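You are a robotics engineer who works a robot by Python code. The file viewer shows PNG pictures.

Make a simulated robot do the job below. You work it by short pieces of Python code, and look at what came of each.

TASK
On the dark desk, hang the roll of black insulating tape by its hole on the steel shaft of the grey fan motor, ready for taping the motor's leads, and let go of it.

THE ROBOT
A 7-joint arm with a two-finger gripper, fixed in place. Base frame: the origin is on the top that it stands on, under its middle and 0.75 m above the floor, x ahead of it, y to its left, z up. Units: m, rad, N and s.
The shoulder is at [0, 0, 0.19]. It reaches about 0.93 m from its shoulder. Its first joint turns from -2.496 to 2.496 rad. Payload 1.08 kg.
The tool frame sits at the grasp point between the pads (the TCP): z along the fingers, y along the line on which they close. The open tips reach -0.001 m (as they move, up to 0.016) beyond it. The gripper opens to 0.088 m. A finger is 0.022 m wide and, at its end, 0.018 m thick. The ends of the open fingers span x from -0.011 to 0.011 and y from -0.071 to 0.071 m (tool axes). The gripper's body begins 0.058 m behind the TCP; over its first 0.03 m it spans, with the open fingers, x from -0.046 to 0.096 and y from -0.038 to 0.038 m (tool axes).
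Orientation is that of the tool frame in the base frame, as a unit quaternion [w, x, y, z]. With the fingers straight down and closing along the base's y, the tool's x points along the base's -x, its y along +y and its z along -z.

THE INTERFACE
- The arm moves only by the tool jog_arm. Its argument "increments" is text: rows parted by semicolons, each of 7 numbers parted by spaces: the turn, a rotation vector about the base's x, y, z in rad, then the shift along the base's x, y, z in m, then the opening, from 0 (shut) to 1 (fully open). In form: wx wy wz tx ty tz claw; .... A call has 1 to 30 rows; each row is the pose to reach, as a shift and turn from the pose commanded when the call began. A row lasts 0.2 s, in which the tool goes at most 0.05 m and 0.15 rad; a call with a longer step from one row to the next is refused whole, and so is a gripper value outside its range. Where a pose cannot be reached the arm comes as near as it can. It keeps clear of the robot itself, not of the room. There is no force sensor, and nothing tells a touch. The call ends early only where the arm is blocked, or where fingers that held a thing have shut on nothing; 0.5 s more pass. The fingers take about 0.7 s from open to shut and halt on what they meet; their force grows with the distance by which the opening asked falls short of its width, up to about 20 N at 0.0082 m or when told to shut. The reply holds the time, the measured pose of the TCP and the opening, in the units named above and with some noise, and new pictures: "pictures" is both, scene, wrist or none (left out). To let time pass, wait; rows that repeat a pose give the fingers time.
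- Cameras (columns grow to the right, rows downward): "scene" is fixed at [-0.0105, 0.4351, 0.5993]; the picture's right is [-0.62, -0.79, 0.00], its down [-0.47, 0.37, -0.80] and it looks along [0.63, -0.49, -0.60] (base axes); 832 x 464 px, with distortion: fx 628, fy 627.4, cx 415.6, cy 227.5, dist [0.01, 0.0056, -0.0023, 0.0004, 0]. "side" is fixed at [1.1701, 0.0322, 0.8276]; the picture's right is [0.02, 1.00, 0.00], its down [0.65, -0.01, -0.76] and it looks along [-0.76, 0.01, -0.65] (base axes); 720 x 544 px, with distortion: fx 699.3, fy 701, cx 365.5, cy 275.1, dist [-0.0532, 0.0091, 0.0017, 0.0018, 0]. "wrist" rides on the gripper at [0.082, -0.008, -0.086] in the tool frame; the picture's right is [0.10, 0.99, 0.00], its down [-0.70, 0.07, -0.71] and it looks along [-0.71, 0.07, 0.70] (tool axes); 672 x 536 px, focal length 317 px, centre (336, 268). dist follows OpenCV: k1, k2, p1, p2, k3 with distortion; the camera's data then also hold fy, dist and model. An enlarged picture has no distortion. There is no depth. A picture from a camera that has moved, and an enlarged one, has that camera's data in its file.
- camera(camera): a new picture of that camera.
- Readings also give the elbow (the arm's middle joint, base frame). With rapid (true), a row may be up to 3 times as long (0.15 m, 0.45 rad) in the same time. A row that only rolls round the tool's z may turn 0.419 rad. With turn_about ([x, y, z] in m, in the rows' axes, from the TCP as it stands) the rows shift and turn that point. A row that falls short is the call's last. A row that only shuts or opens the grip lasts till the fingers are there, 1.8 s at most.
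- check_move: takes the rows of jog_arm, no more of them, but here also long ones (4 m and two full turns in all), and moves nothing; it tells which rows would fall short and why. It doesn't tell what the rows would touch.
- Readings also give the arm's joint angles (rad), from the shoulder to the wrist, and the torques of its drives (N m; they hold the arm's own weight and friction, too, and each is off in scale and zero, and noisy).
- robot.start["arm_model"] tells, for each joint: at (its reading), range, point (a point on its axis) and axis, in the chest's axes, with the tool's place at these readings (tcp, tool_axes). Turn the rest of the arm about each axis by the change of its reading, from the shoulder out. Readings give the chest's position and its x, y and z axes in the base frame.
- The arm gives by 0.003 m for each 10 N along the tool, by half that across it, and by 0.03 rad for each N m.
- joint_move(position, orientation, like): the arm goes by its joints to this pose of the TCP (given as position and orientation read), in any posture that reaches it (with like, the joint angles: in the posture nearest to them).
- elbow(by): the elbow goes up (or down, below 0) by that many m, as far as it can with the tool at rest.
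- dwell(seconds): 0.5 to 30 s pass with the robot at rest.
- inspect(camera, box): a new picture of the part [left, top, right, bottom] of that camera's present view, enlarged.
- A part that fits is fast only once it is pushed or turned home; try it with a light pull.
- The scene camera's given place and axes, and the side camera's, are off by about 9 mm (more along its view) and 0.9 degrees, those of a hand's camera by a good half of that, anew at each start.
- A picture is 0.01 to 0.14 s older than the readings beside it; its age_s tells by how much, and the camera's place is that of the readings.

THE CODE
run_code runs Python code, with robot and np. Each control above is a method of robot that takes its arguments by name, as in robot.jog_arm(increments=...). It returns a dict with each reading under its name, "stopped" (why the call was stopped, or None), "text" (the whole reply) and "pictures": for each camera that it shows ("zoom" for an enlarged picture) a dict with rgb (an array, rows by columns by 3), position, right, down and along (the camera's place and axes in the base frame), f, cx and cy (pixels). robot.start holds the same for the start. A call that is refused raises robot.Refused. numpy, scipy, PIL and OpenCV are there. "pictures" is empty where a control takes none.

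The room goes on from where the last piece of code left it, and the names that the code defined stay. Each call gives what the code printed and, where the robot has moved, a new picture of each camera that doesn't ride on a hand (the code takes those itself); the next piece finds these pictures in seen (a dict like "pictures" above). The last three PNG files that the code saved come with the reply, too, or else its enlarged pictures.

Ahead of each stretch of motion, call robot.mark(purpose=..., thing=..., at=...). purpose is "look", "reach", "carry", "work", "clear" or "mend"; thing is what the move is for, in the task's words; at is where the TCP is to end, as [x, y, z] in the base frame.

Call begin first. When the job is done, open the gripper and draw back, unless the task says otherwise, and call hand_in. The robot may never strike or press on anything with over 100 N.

Request:
begin()

```text
The code runs in /workdir/runs/start0.
t: 0.0
position: [0.5208, 0.1989, 0.2104]
orientation: [0.0, 0.0, 1.0, 0.0]
opening: 0.088
joint angles: [-0.356, 0.374, -0.005, 0.131, 0.003, 0.499, 0.363]
joint torques: [0.42, -14.31, 0.31, -2.98, -0.01, 0.02, -0.13]
elbow: [0.3493, 0.1308, 0.472]
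chest position: [-0.0011, -0.001, 0.2756]
chest axes: [[1.0, -0.0004, 0.0], [0.0004, 1.0, 0.0], [0.0, 0.0, 1.0]]
at 0 s; pictures: scene, side
```

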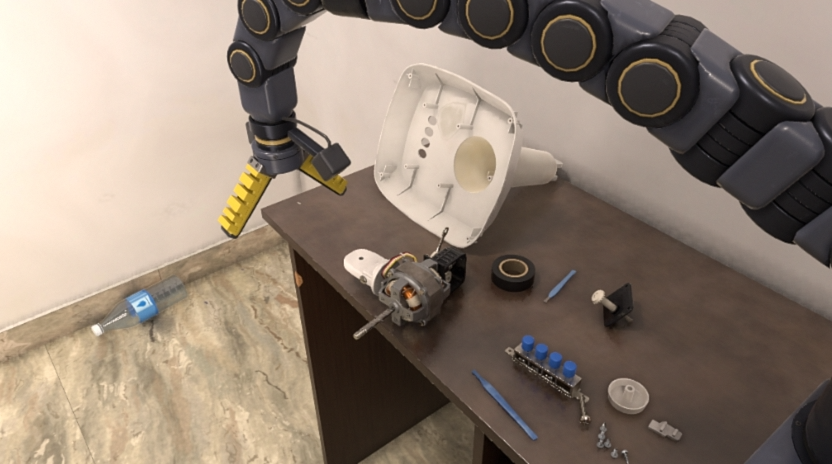

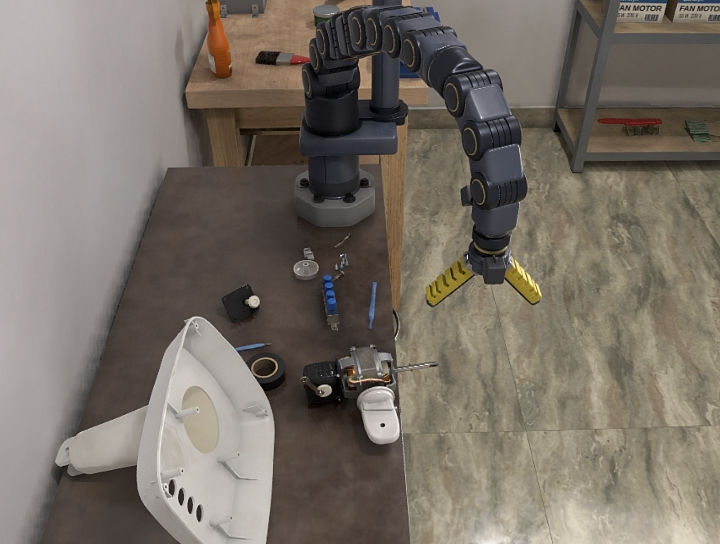

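```python
from PIL import Image
import cv2
S=robot.start
print(S.keys())
for k,v in S['pictures'].items():
    print(k,{a:b for a,b in v.items() if a!='rgb'})
print(S['arm_model'])
z1=robot.inspect(camera='scene',box=[330,215,550,355])
z2=robot.inspect(camera='side',box=[230,320,450,455])
for z in (z1,z2):
    p=z['pictures']['zoom']; print(p['rgb'].shape,{a:b for a,b in p.items() if a!='rgb'})
w=robot.camera(camera='wrist')
print({a:b for a,b in w['pictures']['wrist'].items() if a!='rgb'})
Image.fromarray(z1['pictures']['zoom']['rgb']).save('a.png')
Image.fromarray(z2['pictures']['zoom']['rgb']).save('b.png')
Image.fromarray(w['pictures']['wrist']['rgb']).save('c.png')
```

```text
dict_keys(['stopped', 'text', 't', 'position', 'orientation', 'opening', 'joint angles', 'joint torques', 'elbow', 'chest position', 'chest axes', 'pictures', 'arm_model'])
scene {'position': array([-0.0105,  0.4351,  0.5993]), 'right': array([-0.6173, -0.7867,  0.    ]), 'down': array([-0.4737,  0.3717, -0.7984]), 'along': array([ 0.6281, -0.4929, -0.6021]), 'f': 628.0, 'cx': 415.6, 'cy': 227.5, 'fy': 627.4, 'dist': array([ 0.01  ,  0.0056, -0.0023,  0.0004,  0.    ]), 'model': 'radial', 'age_s': 0.122}
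wrist {'position': array([0.4392, 0.1886, 0.2963]), 'right': array([-0.1022,  0.9948,  0.001 ]), 'down': array([0.7015, 0.0713, 0.7091]), 'along': array([ 0.7053,  0.0732, -0.7051]), 'f': 317.0, 'cx': 336.0, 'cy': 268.0, 'age_s': 0.035}
side {'position': array([1.1701, 0.0322, 0.8276]), 'right': array([0.0196, 0.9998, 0.    ]), 'down': array([ 0.6537, -0.0128, -0.7566]), 'along': array([-0.7565,  0.0148, -0.6539]), 'f': 699.3, 'cx': 365.5, 'cy': 275.1, 'fy': 701.0, 'dist': array([-0.0532,  0.0091,  0.0017,  0.0018,  0.    ]), 'model': 'radial', 'age_s': 0.102}
{'at': [-0.3557, 0.37298, -0.00436, 0.13142, 0.00384, 0.49899, 0.36373], 'range': [[-2.46091, 2.46091], [-0.41888, 0.64577], [-0.62832, 0.62832], [-0.29671, 0.64577], [-2.86234, 2.86234], [-0.68068, 0.68068], [-3.00197, 3.00197]], 'point': [[0.0, 0.0, -0.085], [0.0548, 0.0204, 0.0934], [0.1493, 0.0557, 0.1424], [0.3498, 0.1323, 0.1983], [0.4021, 0.1521, 0.1942], [0.5212, 0.1974, 0.1106], [0.5212, 0.1974, 0.0506]], 'axis': [[0.0, 0.0, -1.0], [-1.0449, 2.8122, 0.0], [0.8188, 0.3042, -1.7992], [-1.4226, 3.7385, -0.0152], [0.9322, 0.3544, -0.0738], [-1.0661, 2.8042, 0.0001], [0.0001, 0.0001, -1.0]], 'slides': [False, False, False, False, False, False, False], 'tcp': [0.5212, 0.1974, -0.0643], 'tool_axes': [[-1.0, 0.0004, -0.0001], [0.0004, 1.0, 0.0001], [0.0001, 0.0001, -1.0]]}
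(461, 832, 3) {'position': array([-0.0105,  0.4351,  0.5993]), 'right': array([-0.6173, -0.7867,  0.    ]), 'down': array([-0.4737,  0.3717, -0.7984]), 'along': array([ 0.6281, -0.4929, -0.6021]), 'f': 2062.3, 'cx': 335.9, 'cy': 41.1, 'age_s': 0.122}
(546, 720, 3) {'position': array([1.1701, 0.0322, 0.8276]), 'right': array([0.0196, 0.9998, 0.    ]), 'down': array([ 0.6537, -0.0128, -0.7566]), 'along': array([-0.7565,  0.0148, -0.6539]), 'f': 2277.9, 'cx': 444.1, 'cy': -93.4, 'age_s': 0.102}
{'position': array([0.4392, 0.1886, 0.2963]), 'right': array([-0.1022,  0.9948,  0.001 ]), 'down': array([0.7015, 0.0713, 0.7091]), 'along': array([ 0.7053,  0.0732, -0.7051]), 'f': 317.0, 'cx': 336.0, 'cy': 268.0, 'age_s': 0.035}
at 0 s; pictures: a.png, b.png, c.png
```

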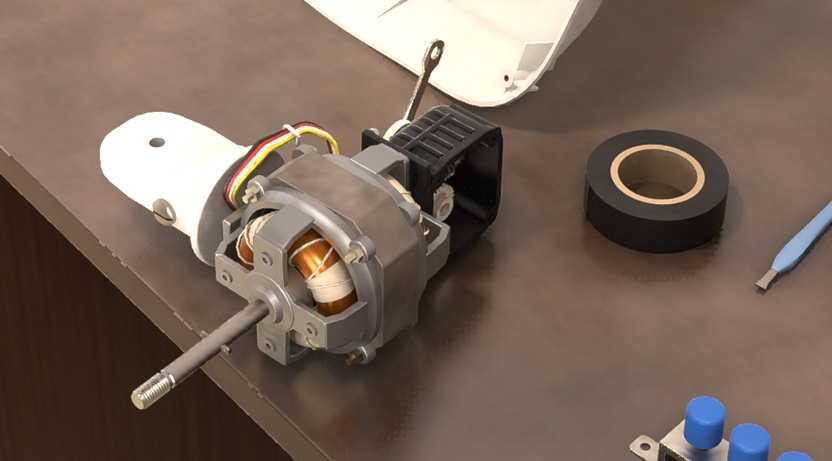

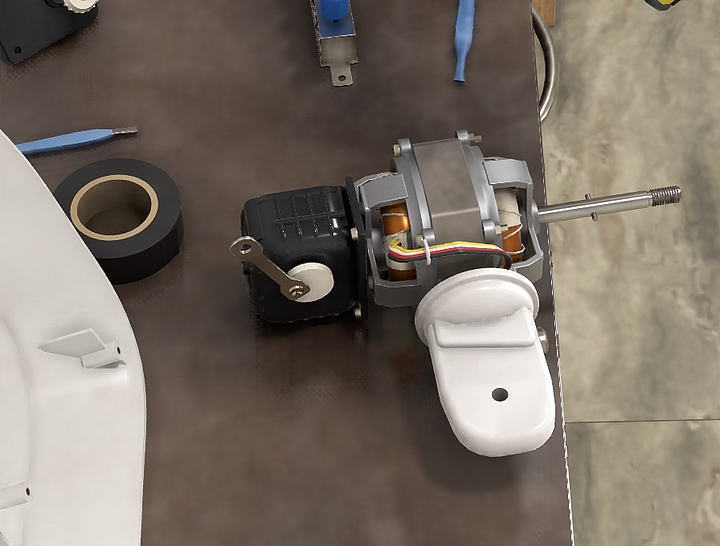

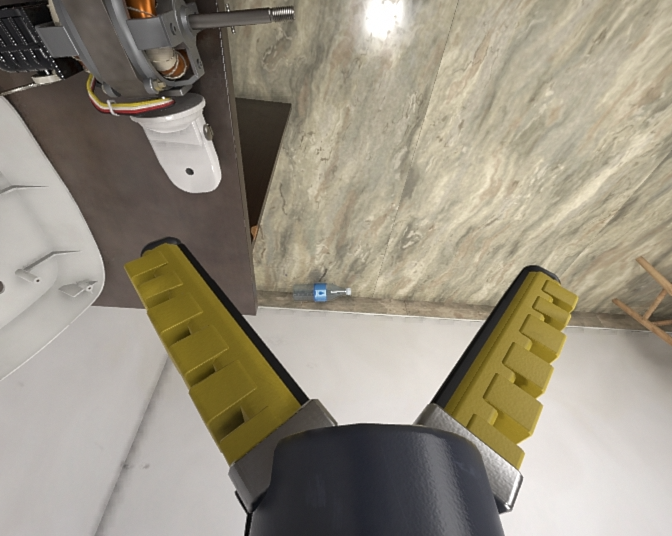

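```python
def ray(p,u,v):
    if 'dist' in p:
        K=np.array([[p['f'],0,p['cx']],[0,p['fy'],p['cy']],[0,0,1]])
        x,y=cv2.undistortPoints(np.array([[[u,v]]],float),K,np.array(p['dist']))[0,0]
    else:
        x,y=(u-p['cx'])/p['f'],(v-p['cy'])/p['f']
    d=x*np.array(p['right'])+y*np.array(p['down'])+np.array(p['along'])
    return np.array(p['position'],float),d/np.linalg.norm(d)
def tri(*rs):
    A=np.zeros((3,3));b=np.zeros(3)
    for o,d in rs:
        M=np.eye(3)-np.outer(d,d);A+=M;b+=M@o
    X=np.linalg.solve(A,b)
    return X,[np.linalg.norm(np.cross(X-o,d)) for o,d in rs]
def onz(r,z):
    o,d=r;return o+d*(z-o[2])/d[2]
def proj(p,X):
    X=np.atleast_2d(X)-p['position']
    x=X@p['right']/(X@p['along']);y=X@p['down']/(X@p['along'])
    if 'dist' in p:
        k1,k2,p1,p2,k3=p['dist'];r2=x*x+y*y;g=1+k1*r2+k2*r2**2
        x,y=x*g+2*p1*x*y+p2*(r2+2*x*x),y*g+p1*(r2+2*y*y)+2*p2*x*y
    return np.c_[p['cx']+p['f']*x,p['cy']+p.get('fy',p['f'])*y]
def zoom(cam,box,name=None):
    p=robot.inspect(camera=cam,box=box)['pictures']['zoom']
    if name: Image.fromarray(p['rgb']).save(name)
    return p
Z1=z1['pictures']['zoom'];Z2=z2['pictures']['zoom'];W0=w['pictures']['wrist']
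print('tip',tri(ray(Z1,138,400),ray(Z2,680,194)))
print('tip',tri(ray(Z1,138,400),ray(Z2,680,194),ray(W0,294,13)))
print('root',tri(ray(Z1,262,307),ray(Z2,540,215)))
print('root',tri(ray(Z1,262,307),ray(Z2,540,215),ray(W0,191,21)))
print('hole',tri(ray(Z1,157,142),ray(Z2,500,394)))
print('hole',tri(ray(Z1,157,142),ray(Z2,500,394),ray(W0,189.5,171.5)))
print('tape',tri(ray(Z1,657,174),ray(Z2,114,207)))
print('link',tri(ray(Z1,435,51),ray(Z2,245,249)))
print('spudger',tri(ray(Z1,760,288),ray(Z2,137,130)))
print('sw hole',tri(ray(Z1,645,446),ray(Z2,342,77)))
T1=zoom('scene',[470,240,560,305],'a.png')
T2=zoom('side',[225,330,315,405],'b.png')
T3=zoom('wrist',[150,0,330,130],'c.png')
```

```text
tip (array([0.45493398, 0.15982176, 0.02822588]), [np.float64(0.003449355824804823), np.float64(0.0034493558248047417)])
tip (array([0.46230856, 0.16079261, 0.02970599]), [np.float64(0.0062220936955373505), np.float64(0.007538958768218421), np.float64(0.009828509370667152)])
root (array([0.46654529, 0.09361278, 0.02779845]), [np.float64(0.00347619459776128), np.float64(0.0034761945977612977)])
root (array([0.47383481, 0.09387412, 0.02927101]), [np.float64(0.006390312610192275), np.float64(0.007035445878946264), np.float64(0.009138563591355712)])
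hole (array([0.57140702, 0.07144404, 0.03222947]), [np.float64(0.003953287008836123), np.float64(0.003953287008836172)])
hole (array([0.57908302, 0.07254717, 0.03724003]), [np.float64(0.008871334717553442), np.float64(0.0068928698797352935), np.float64(0.01058335255022373)])
tape (array([ 0.44275171, -0.10616308,  0.00855436]), [np.float64(0.005419446556128687), np.float64(0.00541944655612858)])
link (array([ 0.51655745, -0.0378696 ,  0.06372674]), [np.float64(0.004598517717745364), np.float64(0.004598517717745278)])
spudger (array([ 0.3762842 , -0.10250572, -0.00830912]), [np.float64(0.005087208887622753), np.float64(0.005087208887622737)])
sw hole (array([ 3.42148671e-01,  1.57043468e-04, -6.45536378e-03]), [np.float64(0.00498797025377385), np.float64(0.004987970253773848)])
at 0 s; pictures: a.png, b.png, c.png
```

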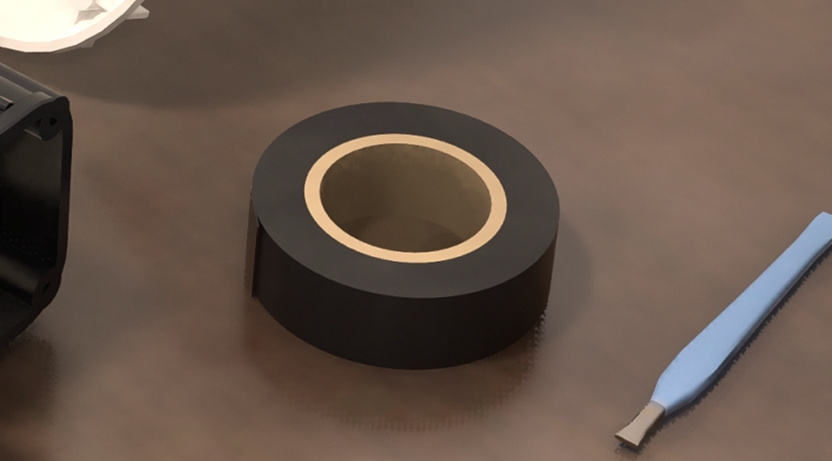

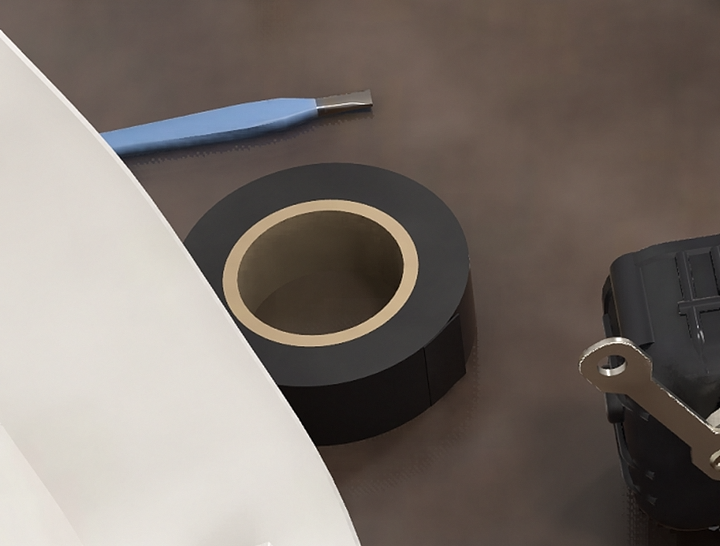

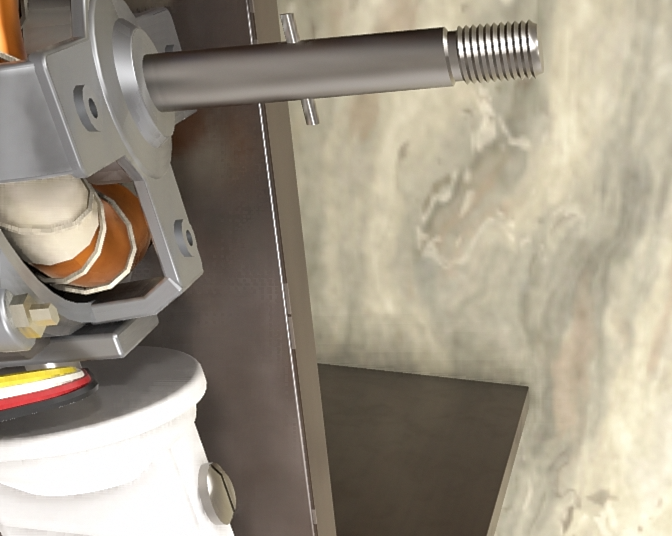

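```python
G1=zoom('scene',[200,110,380,250],'a.png')
G2=zoom('side',[415,220,555,320],'b.png')
G3=zoom('side',[280,150,400,240],'c.png')
SC=S['pictures']['scene'];SD=S['pictures']['side']
print('base top corner',tri(ray(SC,510,120),ray(SD,196,324)))
```

```text
base top corner (array([ 0.53289084, -0.16766183,  0.19128819]), [np.float64(0.00736671603690898), np.float64(0.007366716036908801)])
at 0 s; pictures: a.png, b.png, c.png
```

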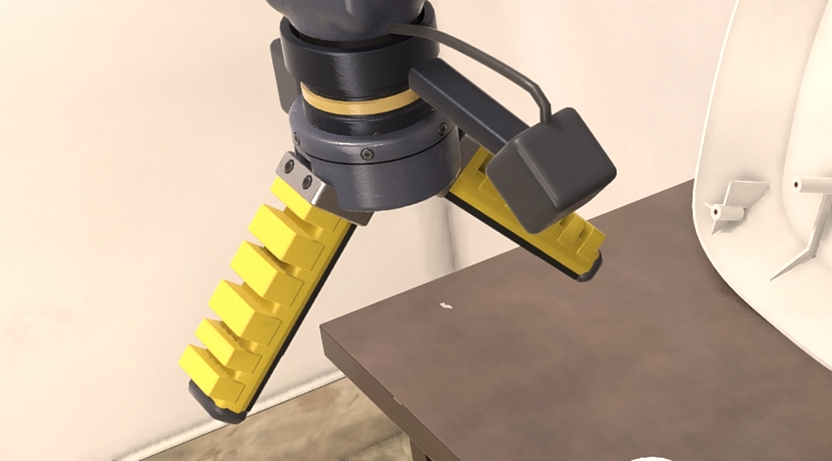

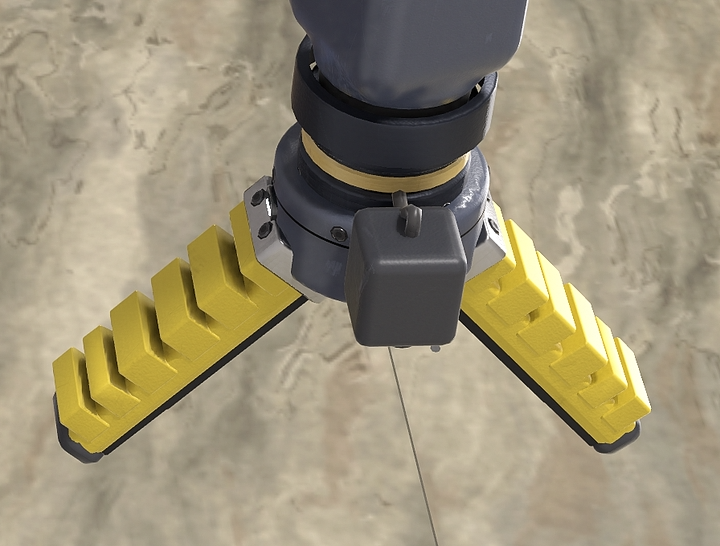

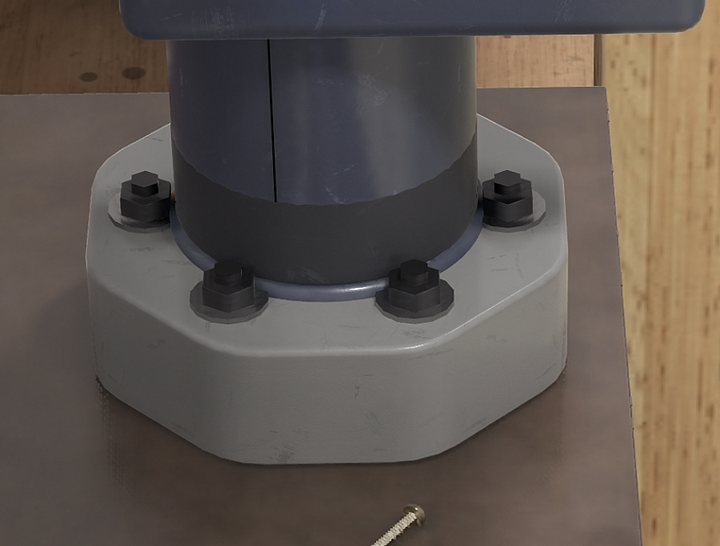

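```python
tcp=np.array(S['position'])
for nm,X in dict(cam=W0['position'],tcp=tcp,body=tcp+[0,0,.058],tl=tcp+[0,.06,0],tr=tcp+[0,-.06,0],back=tcp+[.046,0,.07]).items():
    print(nm,proj(G1,X).round(0),proj(G2,X).round(0),proj(W0,X).round(0))
print(proj(G3,[[0,0,0],[0.08,0,0],[0,0,0.04]]))
print(tri(ray(G1,217,412),ray(G2,620,445)),tri(ray(G1,590,272),ray(G2,80,455)))
print(tri(ray(G1,217,412),ray(W0,540,268)),tri(ray(G1,590,272),ray(W0,163,240)))
F1=zoom('wrist',[100,215,240,325],'a.png')
F2=zoom('wrist',[470,240,610,350],'b.png')
F3=zoom('side',[420,90,560,320],'c.png')
```

```text
code2:20: RuntimeWarning: invalid value encountered in divide
  x=X@p['right']/(X@p['along']);y=X@p['down']/(X@p['along'])
cam [[534. 165.]] [[310.  -9.]] [[nan nan]]
tcp [[400. 299.]] [[361. 461.]] [[341. 260.]]
body [[377. 147.]] [[388. 285.]] [[344. 423.]]
tl [[231. 365.]] [[600. 458.]] [[494. 271.]]
tr [[554. 238.]] [[122. 464.]] [[176. 248.]]
back [[304.  58.]] [[426. 377.]] [[327. 514.]]
[[351.78321594 346.73762112]
 [349.41864621 488.96248916]
 [348.76127076 248.71673228]]
(array([0.50943096, 0.26879717, 0.20357871]), [np.float64(0.0013518124040953344), np.float64(0.001351812404095341)]) (array([0.50783983, 0.13156558, 0.20062657]), [np.float64(0.0015506509267877774), np.float64(0.001550650926787781)])
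(array([0.51117509, 0.2717006 , 0.2092351 ]), [np.float64(0.00536851912041962), np.float64(0.005368519120419654)]) (array([0.56881405, 0.09905054, 0.15376992]), [np.float64(0.0011547673479274155), np.float64(0.0011547673479275842)])
at 0 s; pictures: a.png, b.png, c.png
```

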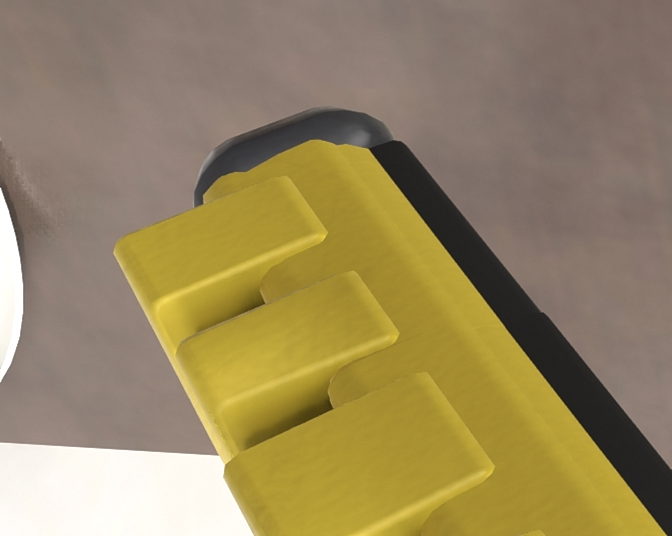

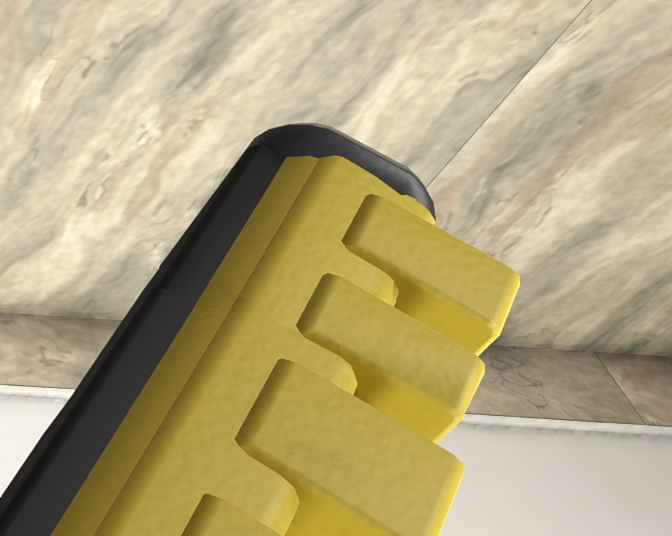

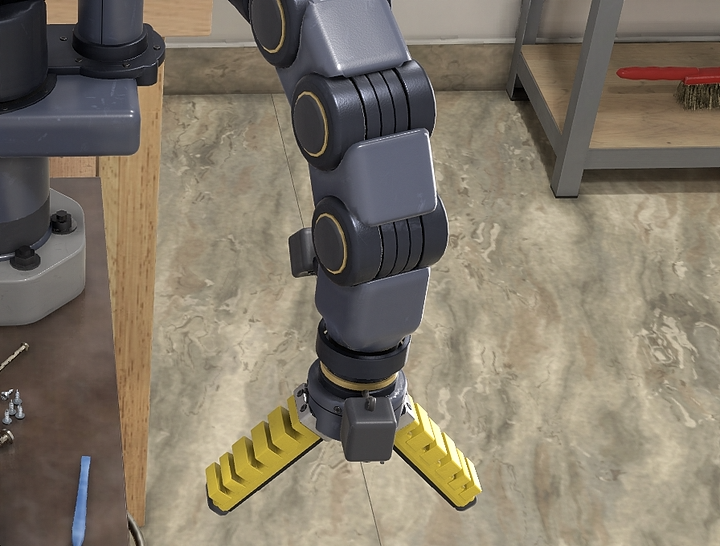

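```python
from scipy.spatial.transform import Rotation as Rot, Slerp
def q2R(q): return Rot.from_quat([q[1],q[2],q[3],q[0]])
cmdP=np.array(S['position'],float); cmdR=q2R(S['orientation'])
def row(P,R,c,P0=None,R0=None):
    P0=cmdP if P0 is None else P0; R0=cmdR if R0 is None else R0
    return ' '.join('%.5f'%x for x in list((R*R0.inv()).as_rotvec())+list(np.array(P)-P0)+[c])
def frame(z,x):
    z=np.array(z,float);z/=np.linalg.norm(z);x=np.array(x,float);x-=z*(x@z);x/=np.linalg.norm(x)
    return Rot.from_matrix(np.c_[x,np.cross(z,x),z])
a=np.array([-0.17,0.985,0]);a/=np.linalg.norm(a)
Rh=frame(-a,[0,0,1])
for yaw in (45,90):
    Rp=Rot.from_euler('z',yaw,degrees=True)*cmdR
    rows=[row([.45,-.106,.12],Rp,.8),row([.45,-.106,.018],Rp,.8),row([.45,-.106,.15],Rp,.8),row([.45,.20,.12],Rh,.8),row([.455,.20,.035],Rh,.8),row([.467,.135,.03],Rh,.8)]
    r=robot.check_move(increments=';'.join(rows));print(yaw,r['text'])
print(r.keys())
```

```text
45 would fall short: row 4, 5, 6 (row 4: joint 6 at its end (1 is at the shoulder); short by 0.051 m and 0.297 rad; no clear posture reaches the last pose from here; it does with the tool turned by [0.0, 0.0, 0.262] rad about the base axes)
90 would fall short: row 4, 5, 6 (row 4: joint 6 at its end (1 is at the shoulder); short by 0.032 m and 0.175 rad; no clear posture reaches the last pose from here; it does with the tool turned by [0.0, 0.0, 0.262] rad about the base axes)
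dict_keys(['stopped', 'text', 'would fall short', 'pictures'])
at 0 s; pictures: scene, side
```

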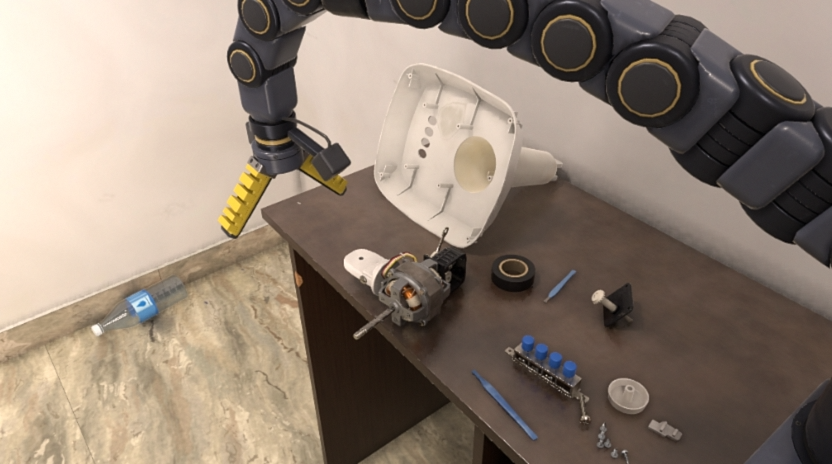

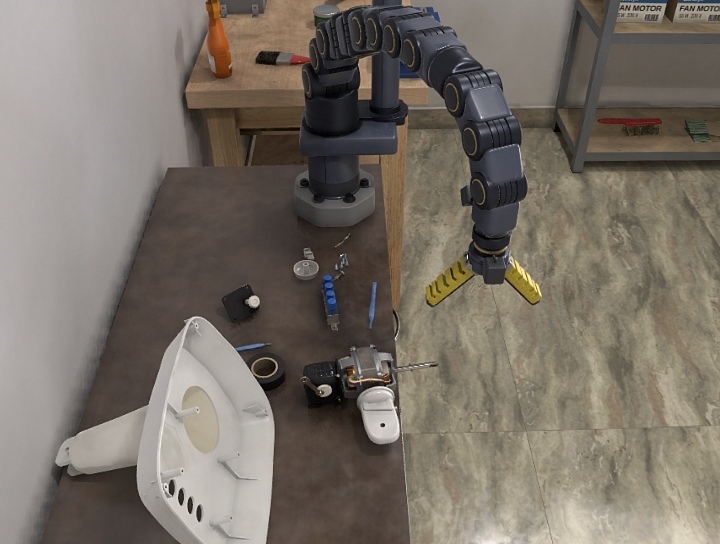

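```python
Zv=np.array([0,0,1.])
def poses(phi,lean_deg,camup_at_pick=True):
    ph=np.radians(phi);L=np.array([np.cos(np.radians(lean_deg)),np.sin(np.radians(lean_deg)),0])
    s=1 if camup_at_pick else -1
    Rp=frame(-L*np.sin(ph)-Zv*np.cos(ph),-L*s)
    Rh=frame(-a*np.cos(ph)-Zv*np.sin(ph),-Zv*s)
    return Rp,Rh
for cu in (True,False):
  for phi in (15,25,35):
    for lean in (-90,-120):
        Rp,Rh=poses(phi,lean,cu)
        rows=[row([.45,-.106,.12],Rp,.8),row([.45,-.106,.018],Rp,.8),row([.45,-.106,.13],Rp,.8),row([.45,.20,.09],Rh,.8),row([.455,.20,.035],Rh,.8),row([.467,.135,.03],Rh,.8),row([.45,.21,.07],Rh,.8)]
        r=robot.check_move(increments=';'.join(rows));print(cu,phi,lean,np.degrees((Rp*cmdR.inv()).magnitude()).round(),np.degrees((Rh*Rp.inv()).magnitude()).round(),r['text'])
```

```text
True 15 -90 91.0 90.0 would fall short: row 4, 5, 6, 7 (row 4: joint 2, 6 at its end (1 is at the shoulder); short by 0.006 m and 0.035 rad; no clear posture reaches the last pose from here; it does with the tool turned by [0.262, 0.052, 0.0] rad about the base axes)
True 15 -120 121.0 97.0 would fall short: row 4, 5, 6, 7 (row 4: joint 2, 6 at its end (1 is at the shoulder); short by 0.006 m and 0.035 rad; no clear posture reaches the last pose from here; it does with the tool turned by [0.262, 0.052, 0.0] rad about the base axes)
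True 25 -90 93.0 90.0 would fall short: row 5 (row 5: joint 2, 6 at its end (1 is at the shoulder); short by 0.01 m and 0.0 rad; another posture of the arm reaches the last pose)
True 25 -120 122.0 97.0 would fall short: row 5 (row 5: joint 2, 6 at its end (1 is at the shoulder); short by 0.013 m and 0.0 rad; another posture of the arm reaches the last pose)
True 35 -90 95.0 90.0 every row is in reach
True 35 -120 123.0 97.0 every row is in reach
False 15 -90 91.0 90.0 would fall short: row 4, 5, 6, 7 (row 4: joint 2, 6 at its end (1 is at the shoulder); short by 0.007 m and 0.035 rad; no clear posture reaches the last pose from here; it does with the tool turned by [0.017, -0.07, 0.244] rad about the base axes)
False 15 -120 62.0 97.0 would fall short: row 4, 5, 6, 7 (row 4: joint 2, 6 at its end (1 is at the shoulder); short by 0.009 m and 0.052 rad; no clear posture reaches the last pose from here; it does with the tool turned by [0.017, -0.07, 0.244] rad about the base axes)
False 25 -90 93.0 90.0 would fall short: row 5 (row 5: joint 2, 6 at its end (1 is at the shoulder); short by 0.01 m and 0.0 rad; another posture of the arm reaches the last pose)
False 25 -120 65.0 97.0 would fall short: row 5 (row 5: joint 2, 6 at its end (1 is at the shoulder); short by 0.011 m and 0.0 rad; another posture of the arm reaches the last pose)
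False 35 -90 95.0 90.0 every row is in reach
False 35 -120 69.0 97.0 every row is in reach
at 0 s; pictures: scene, side
```

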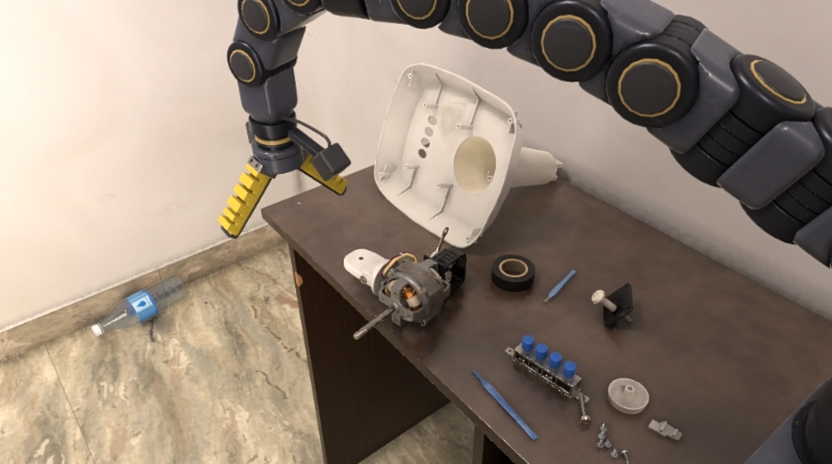

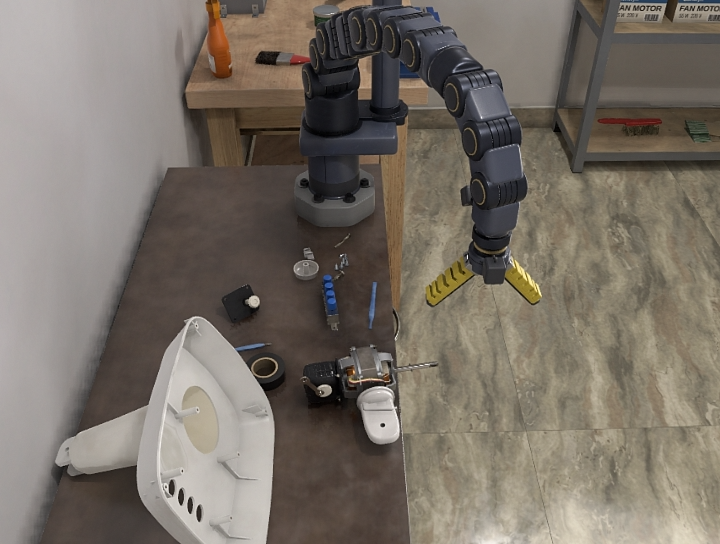

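```python
B1=zoom('scene',[360,55,580,255],'a.png')
B2=zoom('side',[45,305,285,544],'b.png')
B3=zoom('wrist',[0,60,250,330],'c.png')
```

```text
at 0 s; pictures: a.png, b.png, c.png
```

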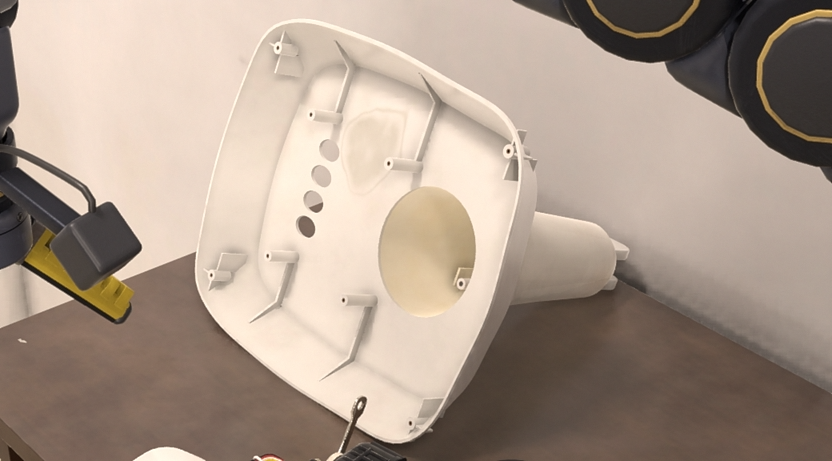

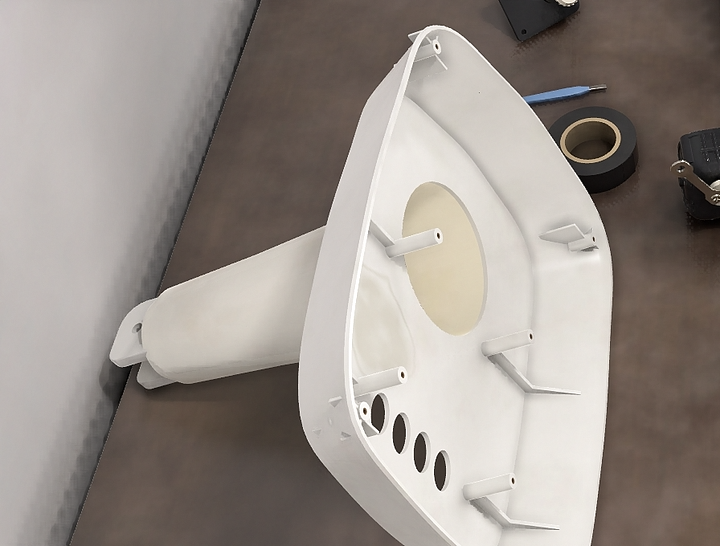

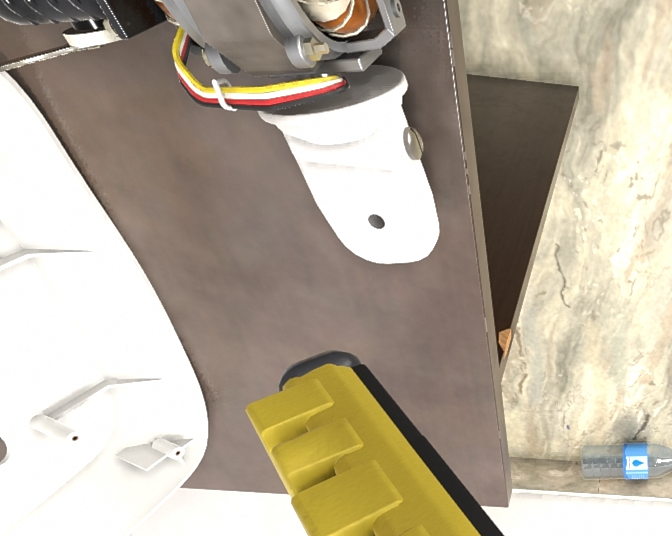

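```python
C1=zoom('scene',[460,270,700,464],'a.png')
C2=zoom('side',[210,220,400,340],'b.png')
```

```text
at 0 s; pictures: a.png, b.png
```

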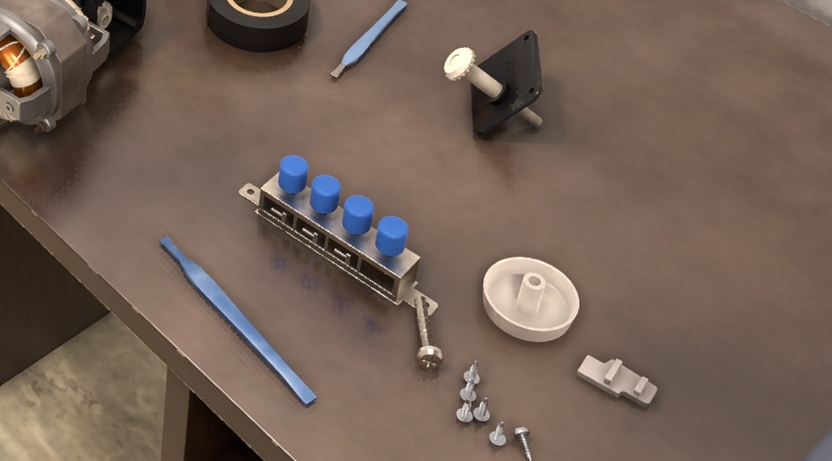

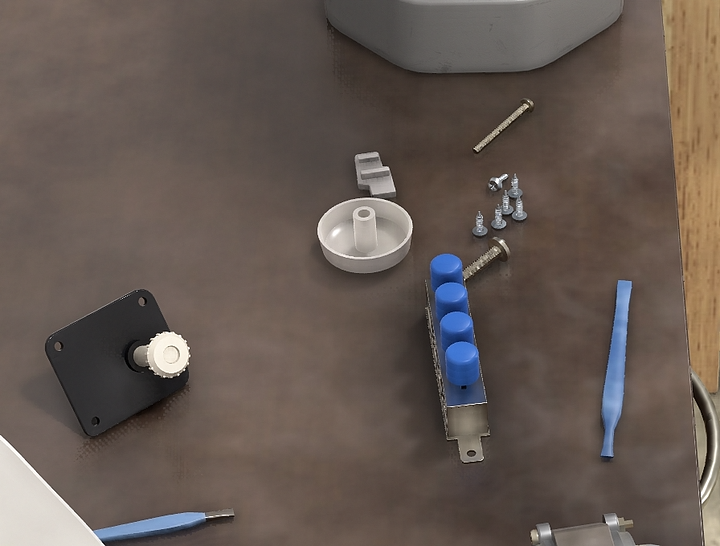

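```python
from scipy.optimize import least_squares
OBS=[] # name, cam, pic, u, v, sigma(px in that pic)
def ob(n,*l):
    for cam,p,u,v,s in l: OBS.append((n,cam,p,u,v,s))
ob('tip',('sc',Z1,138,400,2.5),('sd',Z2,680,194,2),('w',T3,541,48,4))
ob('root',('sc',Z1,262,307,4),('sd',Z2,540,215,3),('w',T3,150,83,6))
ob('hole',('sc',Z1,157,142,1.5),('sd',Z2,500,394,1.5),('w',B3,376.5,221,1.5))
ob('tape',('sc',T1,405.5,198,2),('sd',T2,320.5,273,2))
ob('link',('sc',Z1,435,51,2),('sd',Z2,245,249,2))
ob('spud',('sc',T1,626,441,4),('sd',T2,372,98,4))
ob('swh',('sc',C1,250,191,1.5),('sd',C2,471,453,1.5))
ob('knob',('sc',C1,534,281,1.5),('sd',C2,364,213,1.5))
ob('sp1',('sc',C1,164,240,2),('sd',C2,607,457,2))
ob('sp2',('sc',C1,311,402,2),('sd',C2,625,281,2))
ob('btn',('sc',C1,293,164,2),('sd',C2,461,353,2))
ob('b_top',('sc',B1,508,151,1.5),('sd',B2,437,47,1.5))
ob('b_bot',('sc',B1,411,424,1.5),('sd',B2,593,239,1.5))
ob('b_p1',('sc',B1,389,163,1.5),('sd',B2,439,236,1.5))
ob('b_p2',('sc',B1,344,300,1.5),('sd',B2,531,336,1.5))
ob('b_p3',('sc',B1,311,117,1.5),('sd',B2,402,375,1.5))
ob('b_p4',('sc',B1,269,256,1.5),('sd',B2,512,481,1.5),('w',B3,75,438,1.5))
ob('b_far',('sc',B1,277,48,1.5),('sd',B2,365,411,1.5))
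ob('b_farbot',('sc',B1,211,274,1.5),('w',B3,178,454,1.5))
ob('corner',('sc',G1,322,326,3),('w',B3,507,506,2))
ob('base',('sd',G3,324,464,4))
ob('ftl',('sc',G1,217,408,8),('sd',G2,620,442,8),('w',F2,335,150,25))
ob('ftr',('sc',G1,588,268,10),('sd',G2,80,450,8),('w',F1,295,135,25))
ZC={'spud':(0.002,0.0015),'sp1':(0.002,0.0015),'sp2':(0.002,0.0015),'corner':(0,0.001),'base':(0,0.001)}
def adj(p,c):
    M=np.c_[p['right'],p['down'],p['along']]
    M2=M@Rot.from_rotvec(c[3:]).as_matrix()
    q=dict(p);q['position']=p['position']+M@c[:3];q['right'],q['down'],q['along']=M2.T
    return q
EXTRA=[]
def BA():
    global CAL,PT
    names=list(dict.fromkeys(o[0] for o in OBS))
    X0=[]
    for n in names:
        rs=[ray(o[2],o[3],o[4]) for o in OBS if o[0]==n]
        X0.append(tri(*rs)[0] if len(rs)>1 else onz(rs[0],0))
    def un(x): return dict(zip(('sc','sd','w'),x[:18].reshape(3,6))),dict(zip(names,x[18:].reshape(-1,3)))
    def f(x):
        C,P=un(x);r=[]
        for n,cam,p,u,v,s in OBS: r+=list((proj(adj(p,C[cam]),P[n])[0]-[u,v])/s)
        for k,g in (('sc',1),('sd',1),('w',.55)): r+=list(C[k]/(g*np.array([.006,.006,.01,.01,.01,.01])))
        for n,(z,s) in ZC.items(): r.append((P[n][2]-z)/s)
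        r.append(P['base'][1]/.002)
        m=(P['ftl']+P['ftr'])/2-tcp
        r+=list((m-[0,0,.004])/[.0015,.0015,.003]);d=P['ftl']-P['ftr'];r+=[d[0]/.002,d[2]/.002]
        for e in EXTRA: r+=list(e(C,P))
        return np.array(r)
    s=least_squares(f,np.r_[np.zeros(18),np.ravel(X0)],x_scale=.01,loss='soft_l1')
    CAL,PT=un(s.x);r=f(s.x)
    sd=np.sqrt(np.diag(np.linalg.inv(s.jac.T@s.jac)));_,SDV=un(sd)
    for k in CAL: print(k,CAL[k].round(4))
    for n in names: print(n,PT[n].round(4),(SDV[n]*1000).round(1),[tuple(r[2*i:2*i+2].round(1).tolist()) for i,o in enumerate(OBS) if o[0]==n])
BA()
```

```text
sc [-0.001  -0.0019 -0.0007  0.0171 -0.0053  0.008 ]
sd [-0.0001 -0.0005 -0.0008 -0.0059  0.0056  0.0001]
w [-0.0044  0.0003 -0.0002  0.0029 -0.0008  0.0003]
tip [0.47   0.1608 0.0377] [2.4 1.8 1.7] [(-0.4, -0.1), (0.3, 0.2), (-0.4, -0.3)]
root [0.4815 0.0942 0.0382] [2.5 2.1 2. ] [(-0.2, -0.4), (-0.8, -0.0), (0.6, -0.2)]
hole [0.5858 0.0726 0.0447] [2.3 2.  1.5] [(0.1, -0.1), (0.2, 0.1), (-0.1, -0.1)]
tape [ 0.4562 -0.1027  0.0191] [2.8 2.4 1.3] [(-0.3, 0.2), (-0.3, -0.2)]
link [ 0.53   -0.0356  0.075 ] [2.6 2.2 1.5] [(-0.4, 0.2), (-0.4, -0.2)]
spud [ 0.39   -0.0986  0.0022] [3.  2.4 1.2] [(-0.3, 0.2), (-0.3, -0.2)]
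swh [0.3565 0.0027 0.0021] [3.  2.  1.3] [(0.2, -0.1), (0.2, 0.1)]
knob [ 0.2164 -0.0487  0.0221] [3.6 2.1 1.5] [(0.1, -0.1), (0.1, 0.1)]
sp1 [0.3601 0.0621 0.0021] [2.9 1.9 1.1] [(0.0, 0.0), (0.0, 0.0)]
sp2 [0.245  0.0742 0.0022] [3.4 1.9 1.2] [(0.4, -0.1), (0.4, 0.3)]
btn [ 0.3328 -0.0007  0.0399] [3.  2.  1.4] [(0.4, -0.2), (0.3, 0.2)]
b_top [ 0.5447 -0.1642  0.1998] [2.8 2.7 2. ] [(0.0, -0.0), (0.0, 0.0)]
b_bot [ 0.5439 -0.093   0.0245] [2.8 2.5 1.7] [(0.0, -0.0), (0.0, 0.0)]
b_p1 [ 0.6426 -0.1547  0.1562] [2.9 2.8 2. ] [(-0.3, 0.2), (-0.2, -0.1)]
b_p2 [ 0.6422 -0.1167  0.0632] [2.8 2.8 1.9] [(-0.2, 0.1), (-0.1, -0.1)]
b_p3 [ 0.7289 -0.1585  0.1578] [3.1 3.1 2.3] [(0.8, -0.4), (0.4, 0.3)]
b_p4 [ 0.7294 -0.1175  0.0584] [2.9 2.9 2.1] [(-0.3, 0.0), (-0.2, -0.1), (0.0, -0.1)]
b_far [ 0.7717 -0.1615  0.1947] [3.2 3.1 2.5] [(0.6, -0.3), (0.3, 0.2)]
b_farbot [ 0.7685 -0.0923  0.0341] [13.2 10.5 10.2] [(-0.0, 0.1), (-0.0, 0.1)]
corner [ 0.8502  0.1007 -0.    ] [5.3 2.9 1. ] [(0.2, -0.0), (0.2, 0.1)]
base [ 0.079  -0.0005  0.    ] [5.8 1.8 1. ] [(0.2, 0.0)]
ftl [0.5206 0.2695 0.2111] [1.7 2.2 2.5] [(-0.2, 1.8), (-0.0, -0.9), (-1.4, 0.8)]
ftr [0.5207 0.1302 0.2107] [1.7 2.2 2.4] [(0.1, 0.4), (-1.6, -0.7), (0.4, 0.8)]
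at 0 s; pictures: none, as the robot has not moved
```

```python
def A(p,k): return adj(p,CAL[k])
n=np.cross(PT['b_bot']-PT['b_top'],PT['b_far']-PT['b_top']);n/=np.linalg.norm(n)
for uv in [(445,28),(480,53),(520,95),(560,150),(590,200),(605,235)]:
    o,d=ray(A(B2,'sd'),*uv);print('rim',(o+d*((PT['b_top']-o)@n)/(d@n)).round(3))
for uv in [(252,190),(560,208),(400,102),(410,297),(320,190),(492,205),(304,190),(507,205)]:
    X=onz(ray(A(T1,'sc'),*uv),.019);print(uv,np.linalg.norm(X-PT['tape']).round(4))
print('bottom',np.linalg.norm((onz(ray(A(T1,'sc'),410,369),0)-PT['tape'])[:2]))
print('flap',onz(ray(A(T1,'sc'),252,295),0)-PT['tape'], onz(ray(A(T2,'sd'),466,374),0)-PT['tape'],onz(ray(A(T2,'sd'),431,407),0)-PT['tape'])
print('spud end',onz(ray(A(SC,'sc'),575,271),0.002))
a=PT['tip']-PT['root'];a[2]=0;a/=np.linalg.norm(a);print(a)
for lean in (-120,-135,-150):
    Rp,Rh=poses(35,lean)
    rows=[row([.44,-.12,.09],Rp,.8),row([.456,-.103,.018],Rp,.8),row([.45,-.1,.13],Rp,.8),row([.46,.20,.09],Rh,.8),row([.463,.20,.037],Rh,.8),row([.474,.135,.028],Rh,.8),row([.46,.21,.08],Rh,.8)]
    print(lean,robot.check_move(increments=';'.join(rows))['text'])
```

```text
rim [ 0.527 -0.163  0.197]
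rim [ 0.514 -0.15   0.163]
rim [ 0.508 -0.132  0.12 ]
rim [ 0.51  -0.112  0.072]
rim [ 0.519 -0.096  0.033]
rim [ 0.53  -0.088  0.011]
(252, 190) 0.031
(560, 208) 0.0313
(400, 102) 0.0319
(410, 297) 0.0305
(320, 190) 0.0172
(492, 205) 0.0176
(304, 190) 0.0204
(507, 205) 0.0207
bottom 0.030500012649365003
flap [ 0.01302756  0.0288065  -0.01914093] [ 0.01202968  0.02998734 -0.01914093] [ 0.02084026  0.02322741 -0.01914093]
spud end [ 0.40830345 -0.18410827  0.002     ]
[-0.17004974  0.98543548  0.        ]
-120 every row is in reach
-135 every row is in reach
-150 every row is in reach
at 0 s; pictures: scene, side
```

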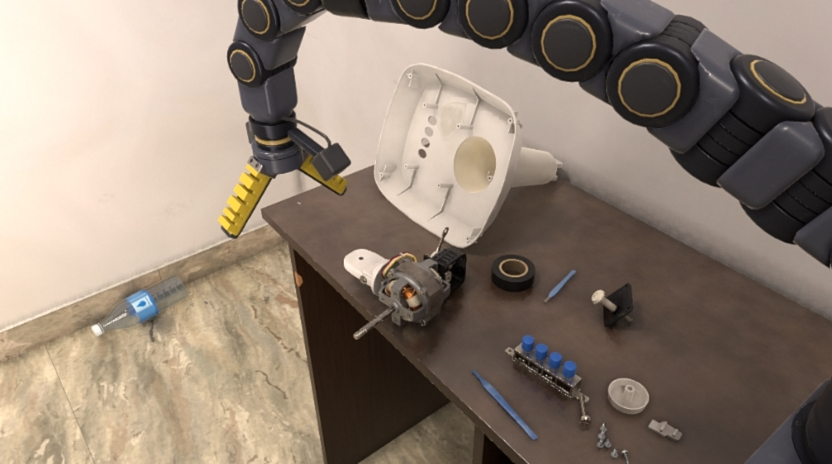

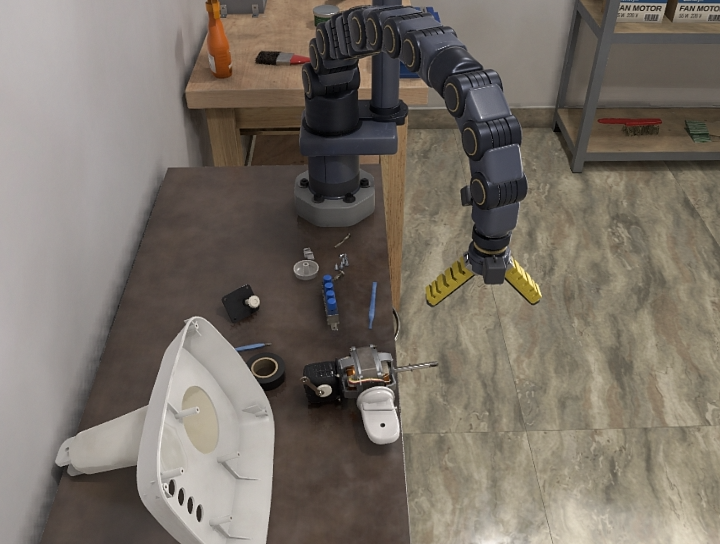

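```python
def totool(r,P,R): return R.inv().apply(r[0]-P),R.inv().apply(r[1])
def onx(r,x): return r[0]+r[1]*(x-r[0][0])/r[1][0]
for p,uv in [(F2,(250,146)),(F2,(160,268)),(F2,(0,497)),(W0,(431,403)),(F1,(402,142)),(F1,(545,314)),(F1,(672,470)),(W0,(310,400))]:
    print(onx(totool(ray(A(p,'w'),*uv),tcp,cmdR),.009).round(4))
def bez(Ps,t):
    Ps=[np.array(p,float) for p in Ps]
    while len(Ps)>1: Ps=[(1-t)*p+t*q for p,q in zip(Ps[:-1],Ps[1:])]
    return Ps[0]
def slerp(R0,R1,t): return Rot.from_rotvec((R1*R0.inv()).as_rotvec()*t)*R0
def trap(t,e=.2):
    v=1/(1-e)
    return v*t*t/(2*e) if t<e else (1-v*(1-t)**2/(2*e) if t>1-e else v*(t-e/2))
def box(x,y,z,n=4): return np.array(np.meshgrid(np.linspace(*x,n),np.linspace(*y,n),np.linspace(*z,n))).reshape(3,-1).T
def hand(span):
    L=[box((.062,.1),(-.026,.01),(-.112,-.07)),box((-.046,-.02),(-.015,.015),(-.095,-.06))]
    for t in np.linspace(0,1,7):
        for s in (1,-1):
            y=.038+(span-.038)*t;z=-.07+.078*t
            L.append(box((-.011,.011),(s*y,s*(y-.018)),(z,z),2))
    for z in np.linspace(-.058,-.22,9):
        r=.03 if z>-.12 else .048
        L.append(np.array([[r*np.cos(k),r*np.sin(k),z] for k in np.linspace(0,6.28,12)]))
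    return np.vstack(L)
rim=np.array([[.77,-.165,.215],[.65,-.172,.225],[.56,-.168,.215],[.527,-.163,.197],[.514,-.15,.163],[.508,-.132,.12],[.51,-.112,.072],[.519,-.096,.033],[.53,-.088,.011]])
rim=np.vstack([np.linspace(p,q,8) for p,q in zip(rim[:-1],rim[1:])]);nb=n*np.sign(-n[1])
WB=np.vstack([rim+nb*d for d in np.linspace(0,.07,8)])
MOT=np.vstack([box((.44,.54),(0,.095),(0,.08),10),box((.47,.54),(-.045,0),(0,.08),8),box((.52,.61),(.04,.1),(0,.07),6),np.linspace(PT['root'],PT['tip'],12)])
from scipy.spatial import cKDTree
kW,kM=cKDTree(WB),cKDTree(MOT)
def clear(path,span=.064):
    for P,R,c in path:
        H=R.apply(hand(span))+P
        print(P.round(3),round(c,2),'white %.3f motor %.3f zmin %.3f'%(kW.query(H)[0].min(),kM.query(H)[0].min(),H[:,2].min()))
def txt(path): return ';'.join(row(*p) for p in path)
def go(path,pictures='none'):
    global cmdP,cmdR,last
    last=robot.jog_arm(increments=txt(path),pictures=pictures)
    cmdP,cmdR=np.array(path[-1][0]),path[-1][1]
    print(last['text']);print('err',(last['position']-cmdP).round(4),(q2R(last['orientation'])*cmdR.inv()).as_rotvec().round(4))
    return last
Rp,Rh=poses(35,-140);zt=Rp.apply([0,0,1])
G=np.r_[PT['tape'][:2],.018];PRE=G-.06*zt
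N=23;path=[]
for i in range(1,N+1):
    s=trap(i/N)
    path.append((bez([cmdP,[.46,.06,.21],PRE-.06*zt+[0,.02,.01],PRE],s),slerp(cmdR,Rp,trap(min(1,i/(N-2)),.15)),1-.15*min(1,s*2)))
clear(path,.068);print(robot.check_move(increments=txt(path))['text'])
```

```text
[ 0.009   0.0585 -0.008 ]
[ 0.009   0.0466 -0.0206]
[ 0.009   0.0298 -0.0391]
[ 0.009   0.015  -0.0562]
[ 0.009  -0.0571 -0.0076]
[ 0.009  -0.0437 -0.0223]
[ 0.009  -0.0337 -0.0335]
[ 0.009  -0.0132 -0.0567]
[0.52  0.196 0.21 ] 1.0 white 0.272 motor 0.126 zmin 0.202
[0.516 0.189 0.21 ] 0.99 white 0.264 motor 0.123 zmin 0.200
[0.511 0.176 0.21 ] 0.98 white 0.251 motor 0.118 zmin 0.197
[0.504 0.158 0.208] 0.97 white 0.235 motor 0.113 zmin 0.193
[0.495 0.135 0.205] 0.96 white 0.216 motor 0.108 zmin 0.188
[0.485 0.111 0.201] 0.94 white 0.199 motor 0.102 zmin 0.181
[0.476 0.087 0.196] 0.92 white 0.185 motor 0.094 zmin 0.174
[0.468 0.063 0.189] 0.91 white 0.172 motor 0.088 zmin 0.166
[0.46  0.04  0.182] 0.89 white 0.148 motor 0.083 zmin 0.158
[0.452 0.017 0.174] 0.87 white 0.128 motor 0.078 zmin 0.149
[ 0.446 -0.005  0.165] 0.86 white 0.108 motor 0.078 zmin 0.140
[ 0.44  -0.026  0.156] 0.85 white 0.091 motor 0.075 zmin 0.131
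[ 0.435 -0.046  0.146] 0.85 white 0.084 motor 0.065 zmin 0.122
[ 0.43  -0.063  0.136] 0.85 white 0.056 motor 0.062 zmin 0.112
[ 0.427 -0.079  0.126] 0.85 white 0.032 motor 0.063 zmin 0.103
[ 0.425 -0.093  0.115] 0.85 white 0.023 motor 0.069 zmin 0.095
[ 0.423 -0.105  0.105] 0.85 white 0.020 motor 0.080 zmin 0.086
[ 0.423 -0.114  0.094] 0.85 white 0.024 motor 0.082 zmin 0.078
[ 0.425 -0.121  0.084] 0.85 white 0.027 motor 0.077 zmin 0.070
[ 0.426 -0.124  0.077] 0.85 white 0.028 motor 0.074 zmin 0.063
[ 0.428 -0.125  0.071] 0.85 white 0.027 motor 0.072 zmin 0.059
[ 0.429 -0.125  0.068] 0.85 white 0.026 motor 0.070 zmin 0.055
[ 0.43  -0.125  0.067] 0.85 white 0.026 motor 0.070 zmin 0.054
every row is in reach
at 0 s; pictures: scene, side
```

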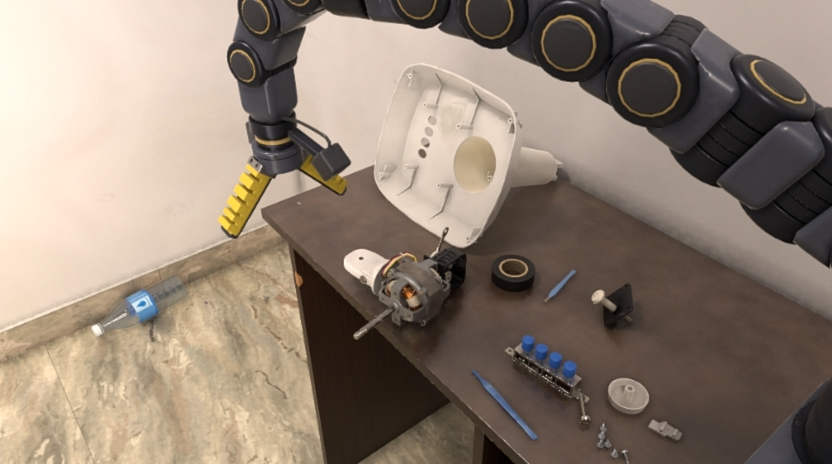

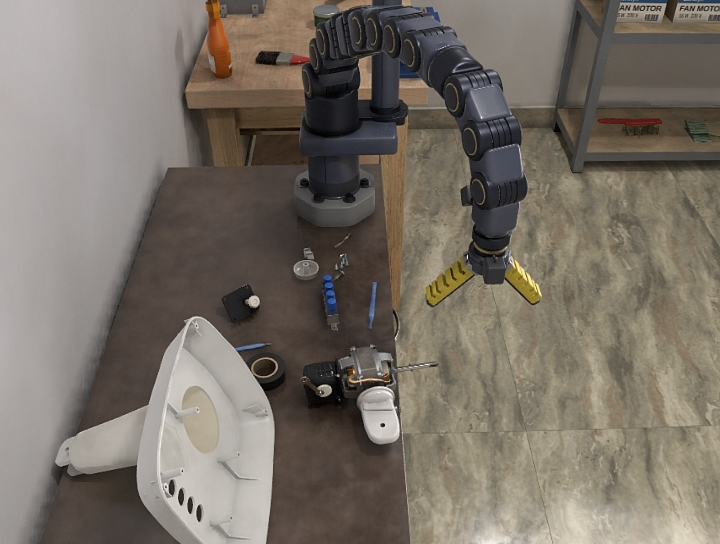

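```python
path=[]
for i in range(1,N+1):
    s=trap(i/N)
    path.append((bez([cmdP,[.455,.06,.21],PRE-.06*zt+[-.005,.025,.01],PRE],s),slerp(cmdR,Rp,trap(min(1,i/(N-2)),.15)),1-.22*min(1,s*2)))
robot.mark(purpose='reach',thing='roll of black insulating tape',at=G.tolist())
r=go(path,'wrist');W1=r['pictures']['wrist'];P1,R1=np.array(r['position']),q2R(r['orientation'])
Image.fromarray(W1['rgb']).save('a.png')
print(proj(A(W1,'w'),PT['tape']))
```

```text
t: 5.1
position: [0.43, -0.1257, 0.0679]
orientation: [-0.107, 0.896, 0.326, 0.283]
opening: 0.0696
joint angles: [0.216, 0.307, 0.482, 0.429, 0.223, 0.129, 1.19]
joint torques: [0.4, -10.97, -1.26, -0.69, 0.16, 0.1, -0.11]
elbow: [0.2394, -0.2135, 0.3979]
joints allow a turn about the tool's z of: [2.443, -4.363]
chest position: [-0.0011, -0.001, 0.2756]
chest axes: [[1.0, 0.0, 0.0], [0.0, 1.0, 0.0], [0.0, 0.0, 1.0]]
err [ 0.0002 -0.0009  0.0008] [0.0079 0.0019 0.002 ]
[[344.48045741 175.5217611 ]]
at 5 s; pictures: scene, side, a.png
```

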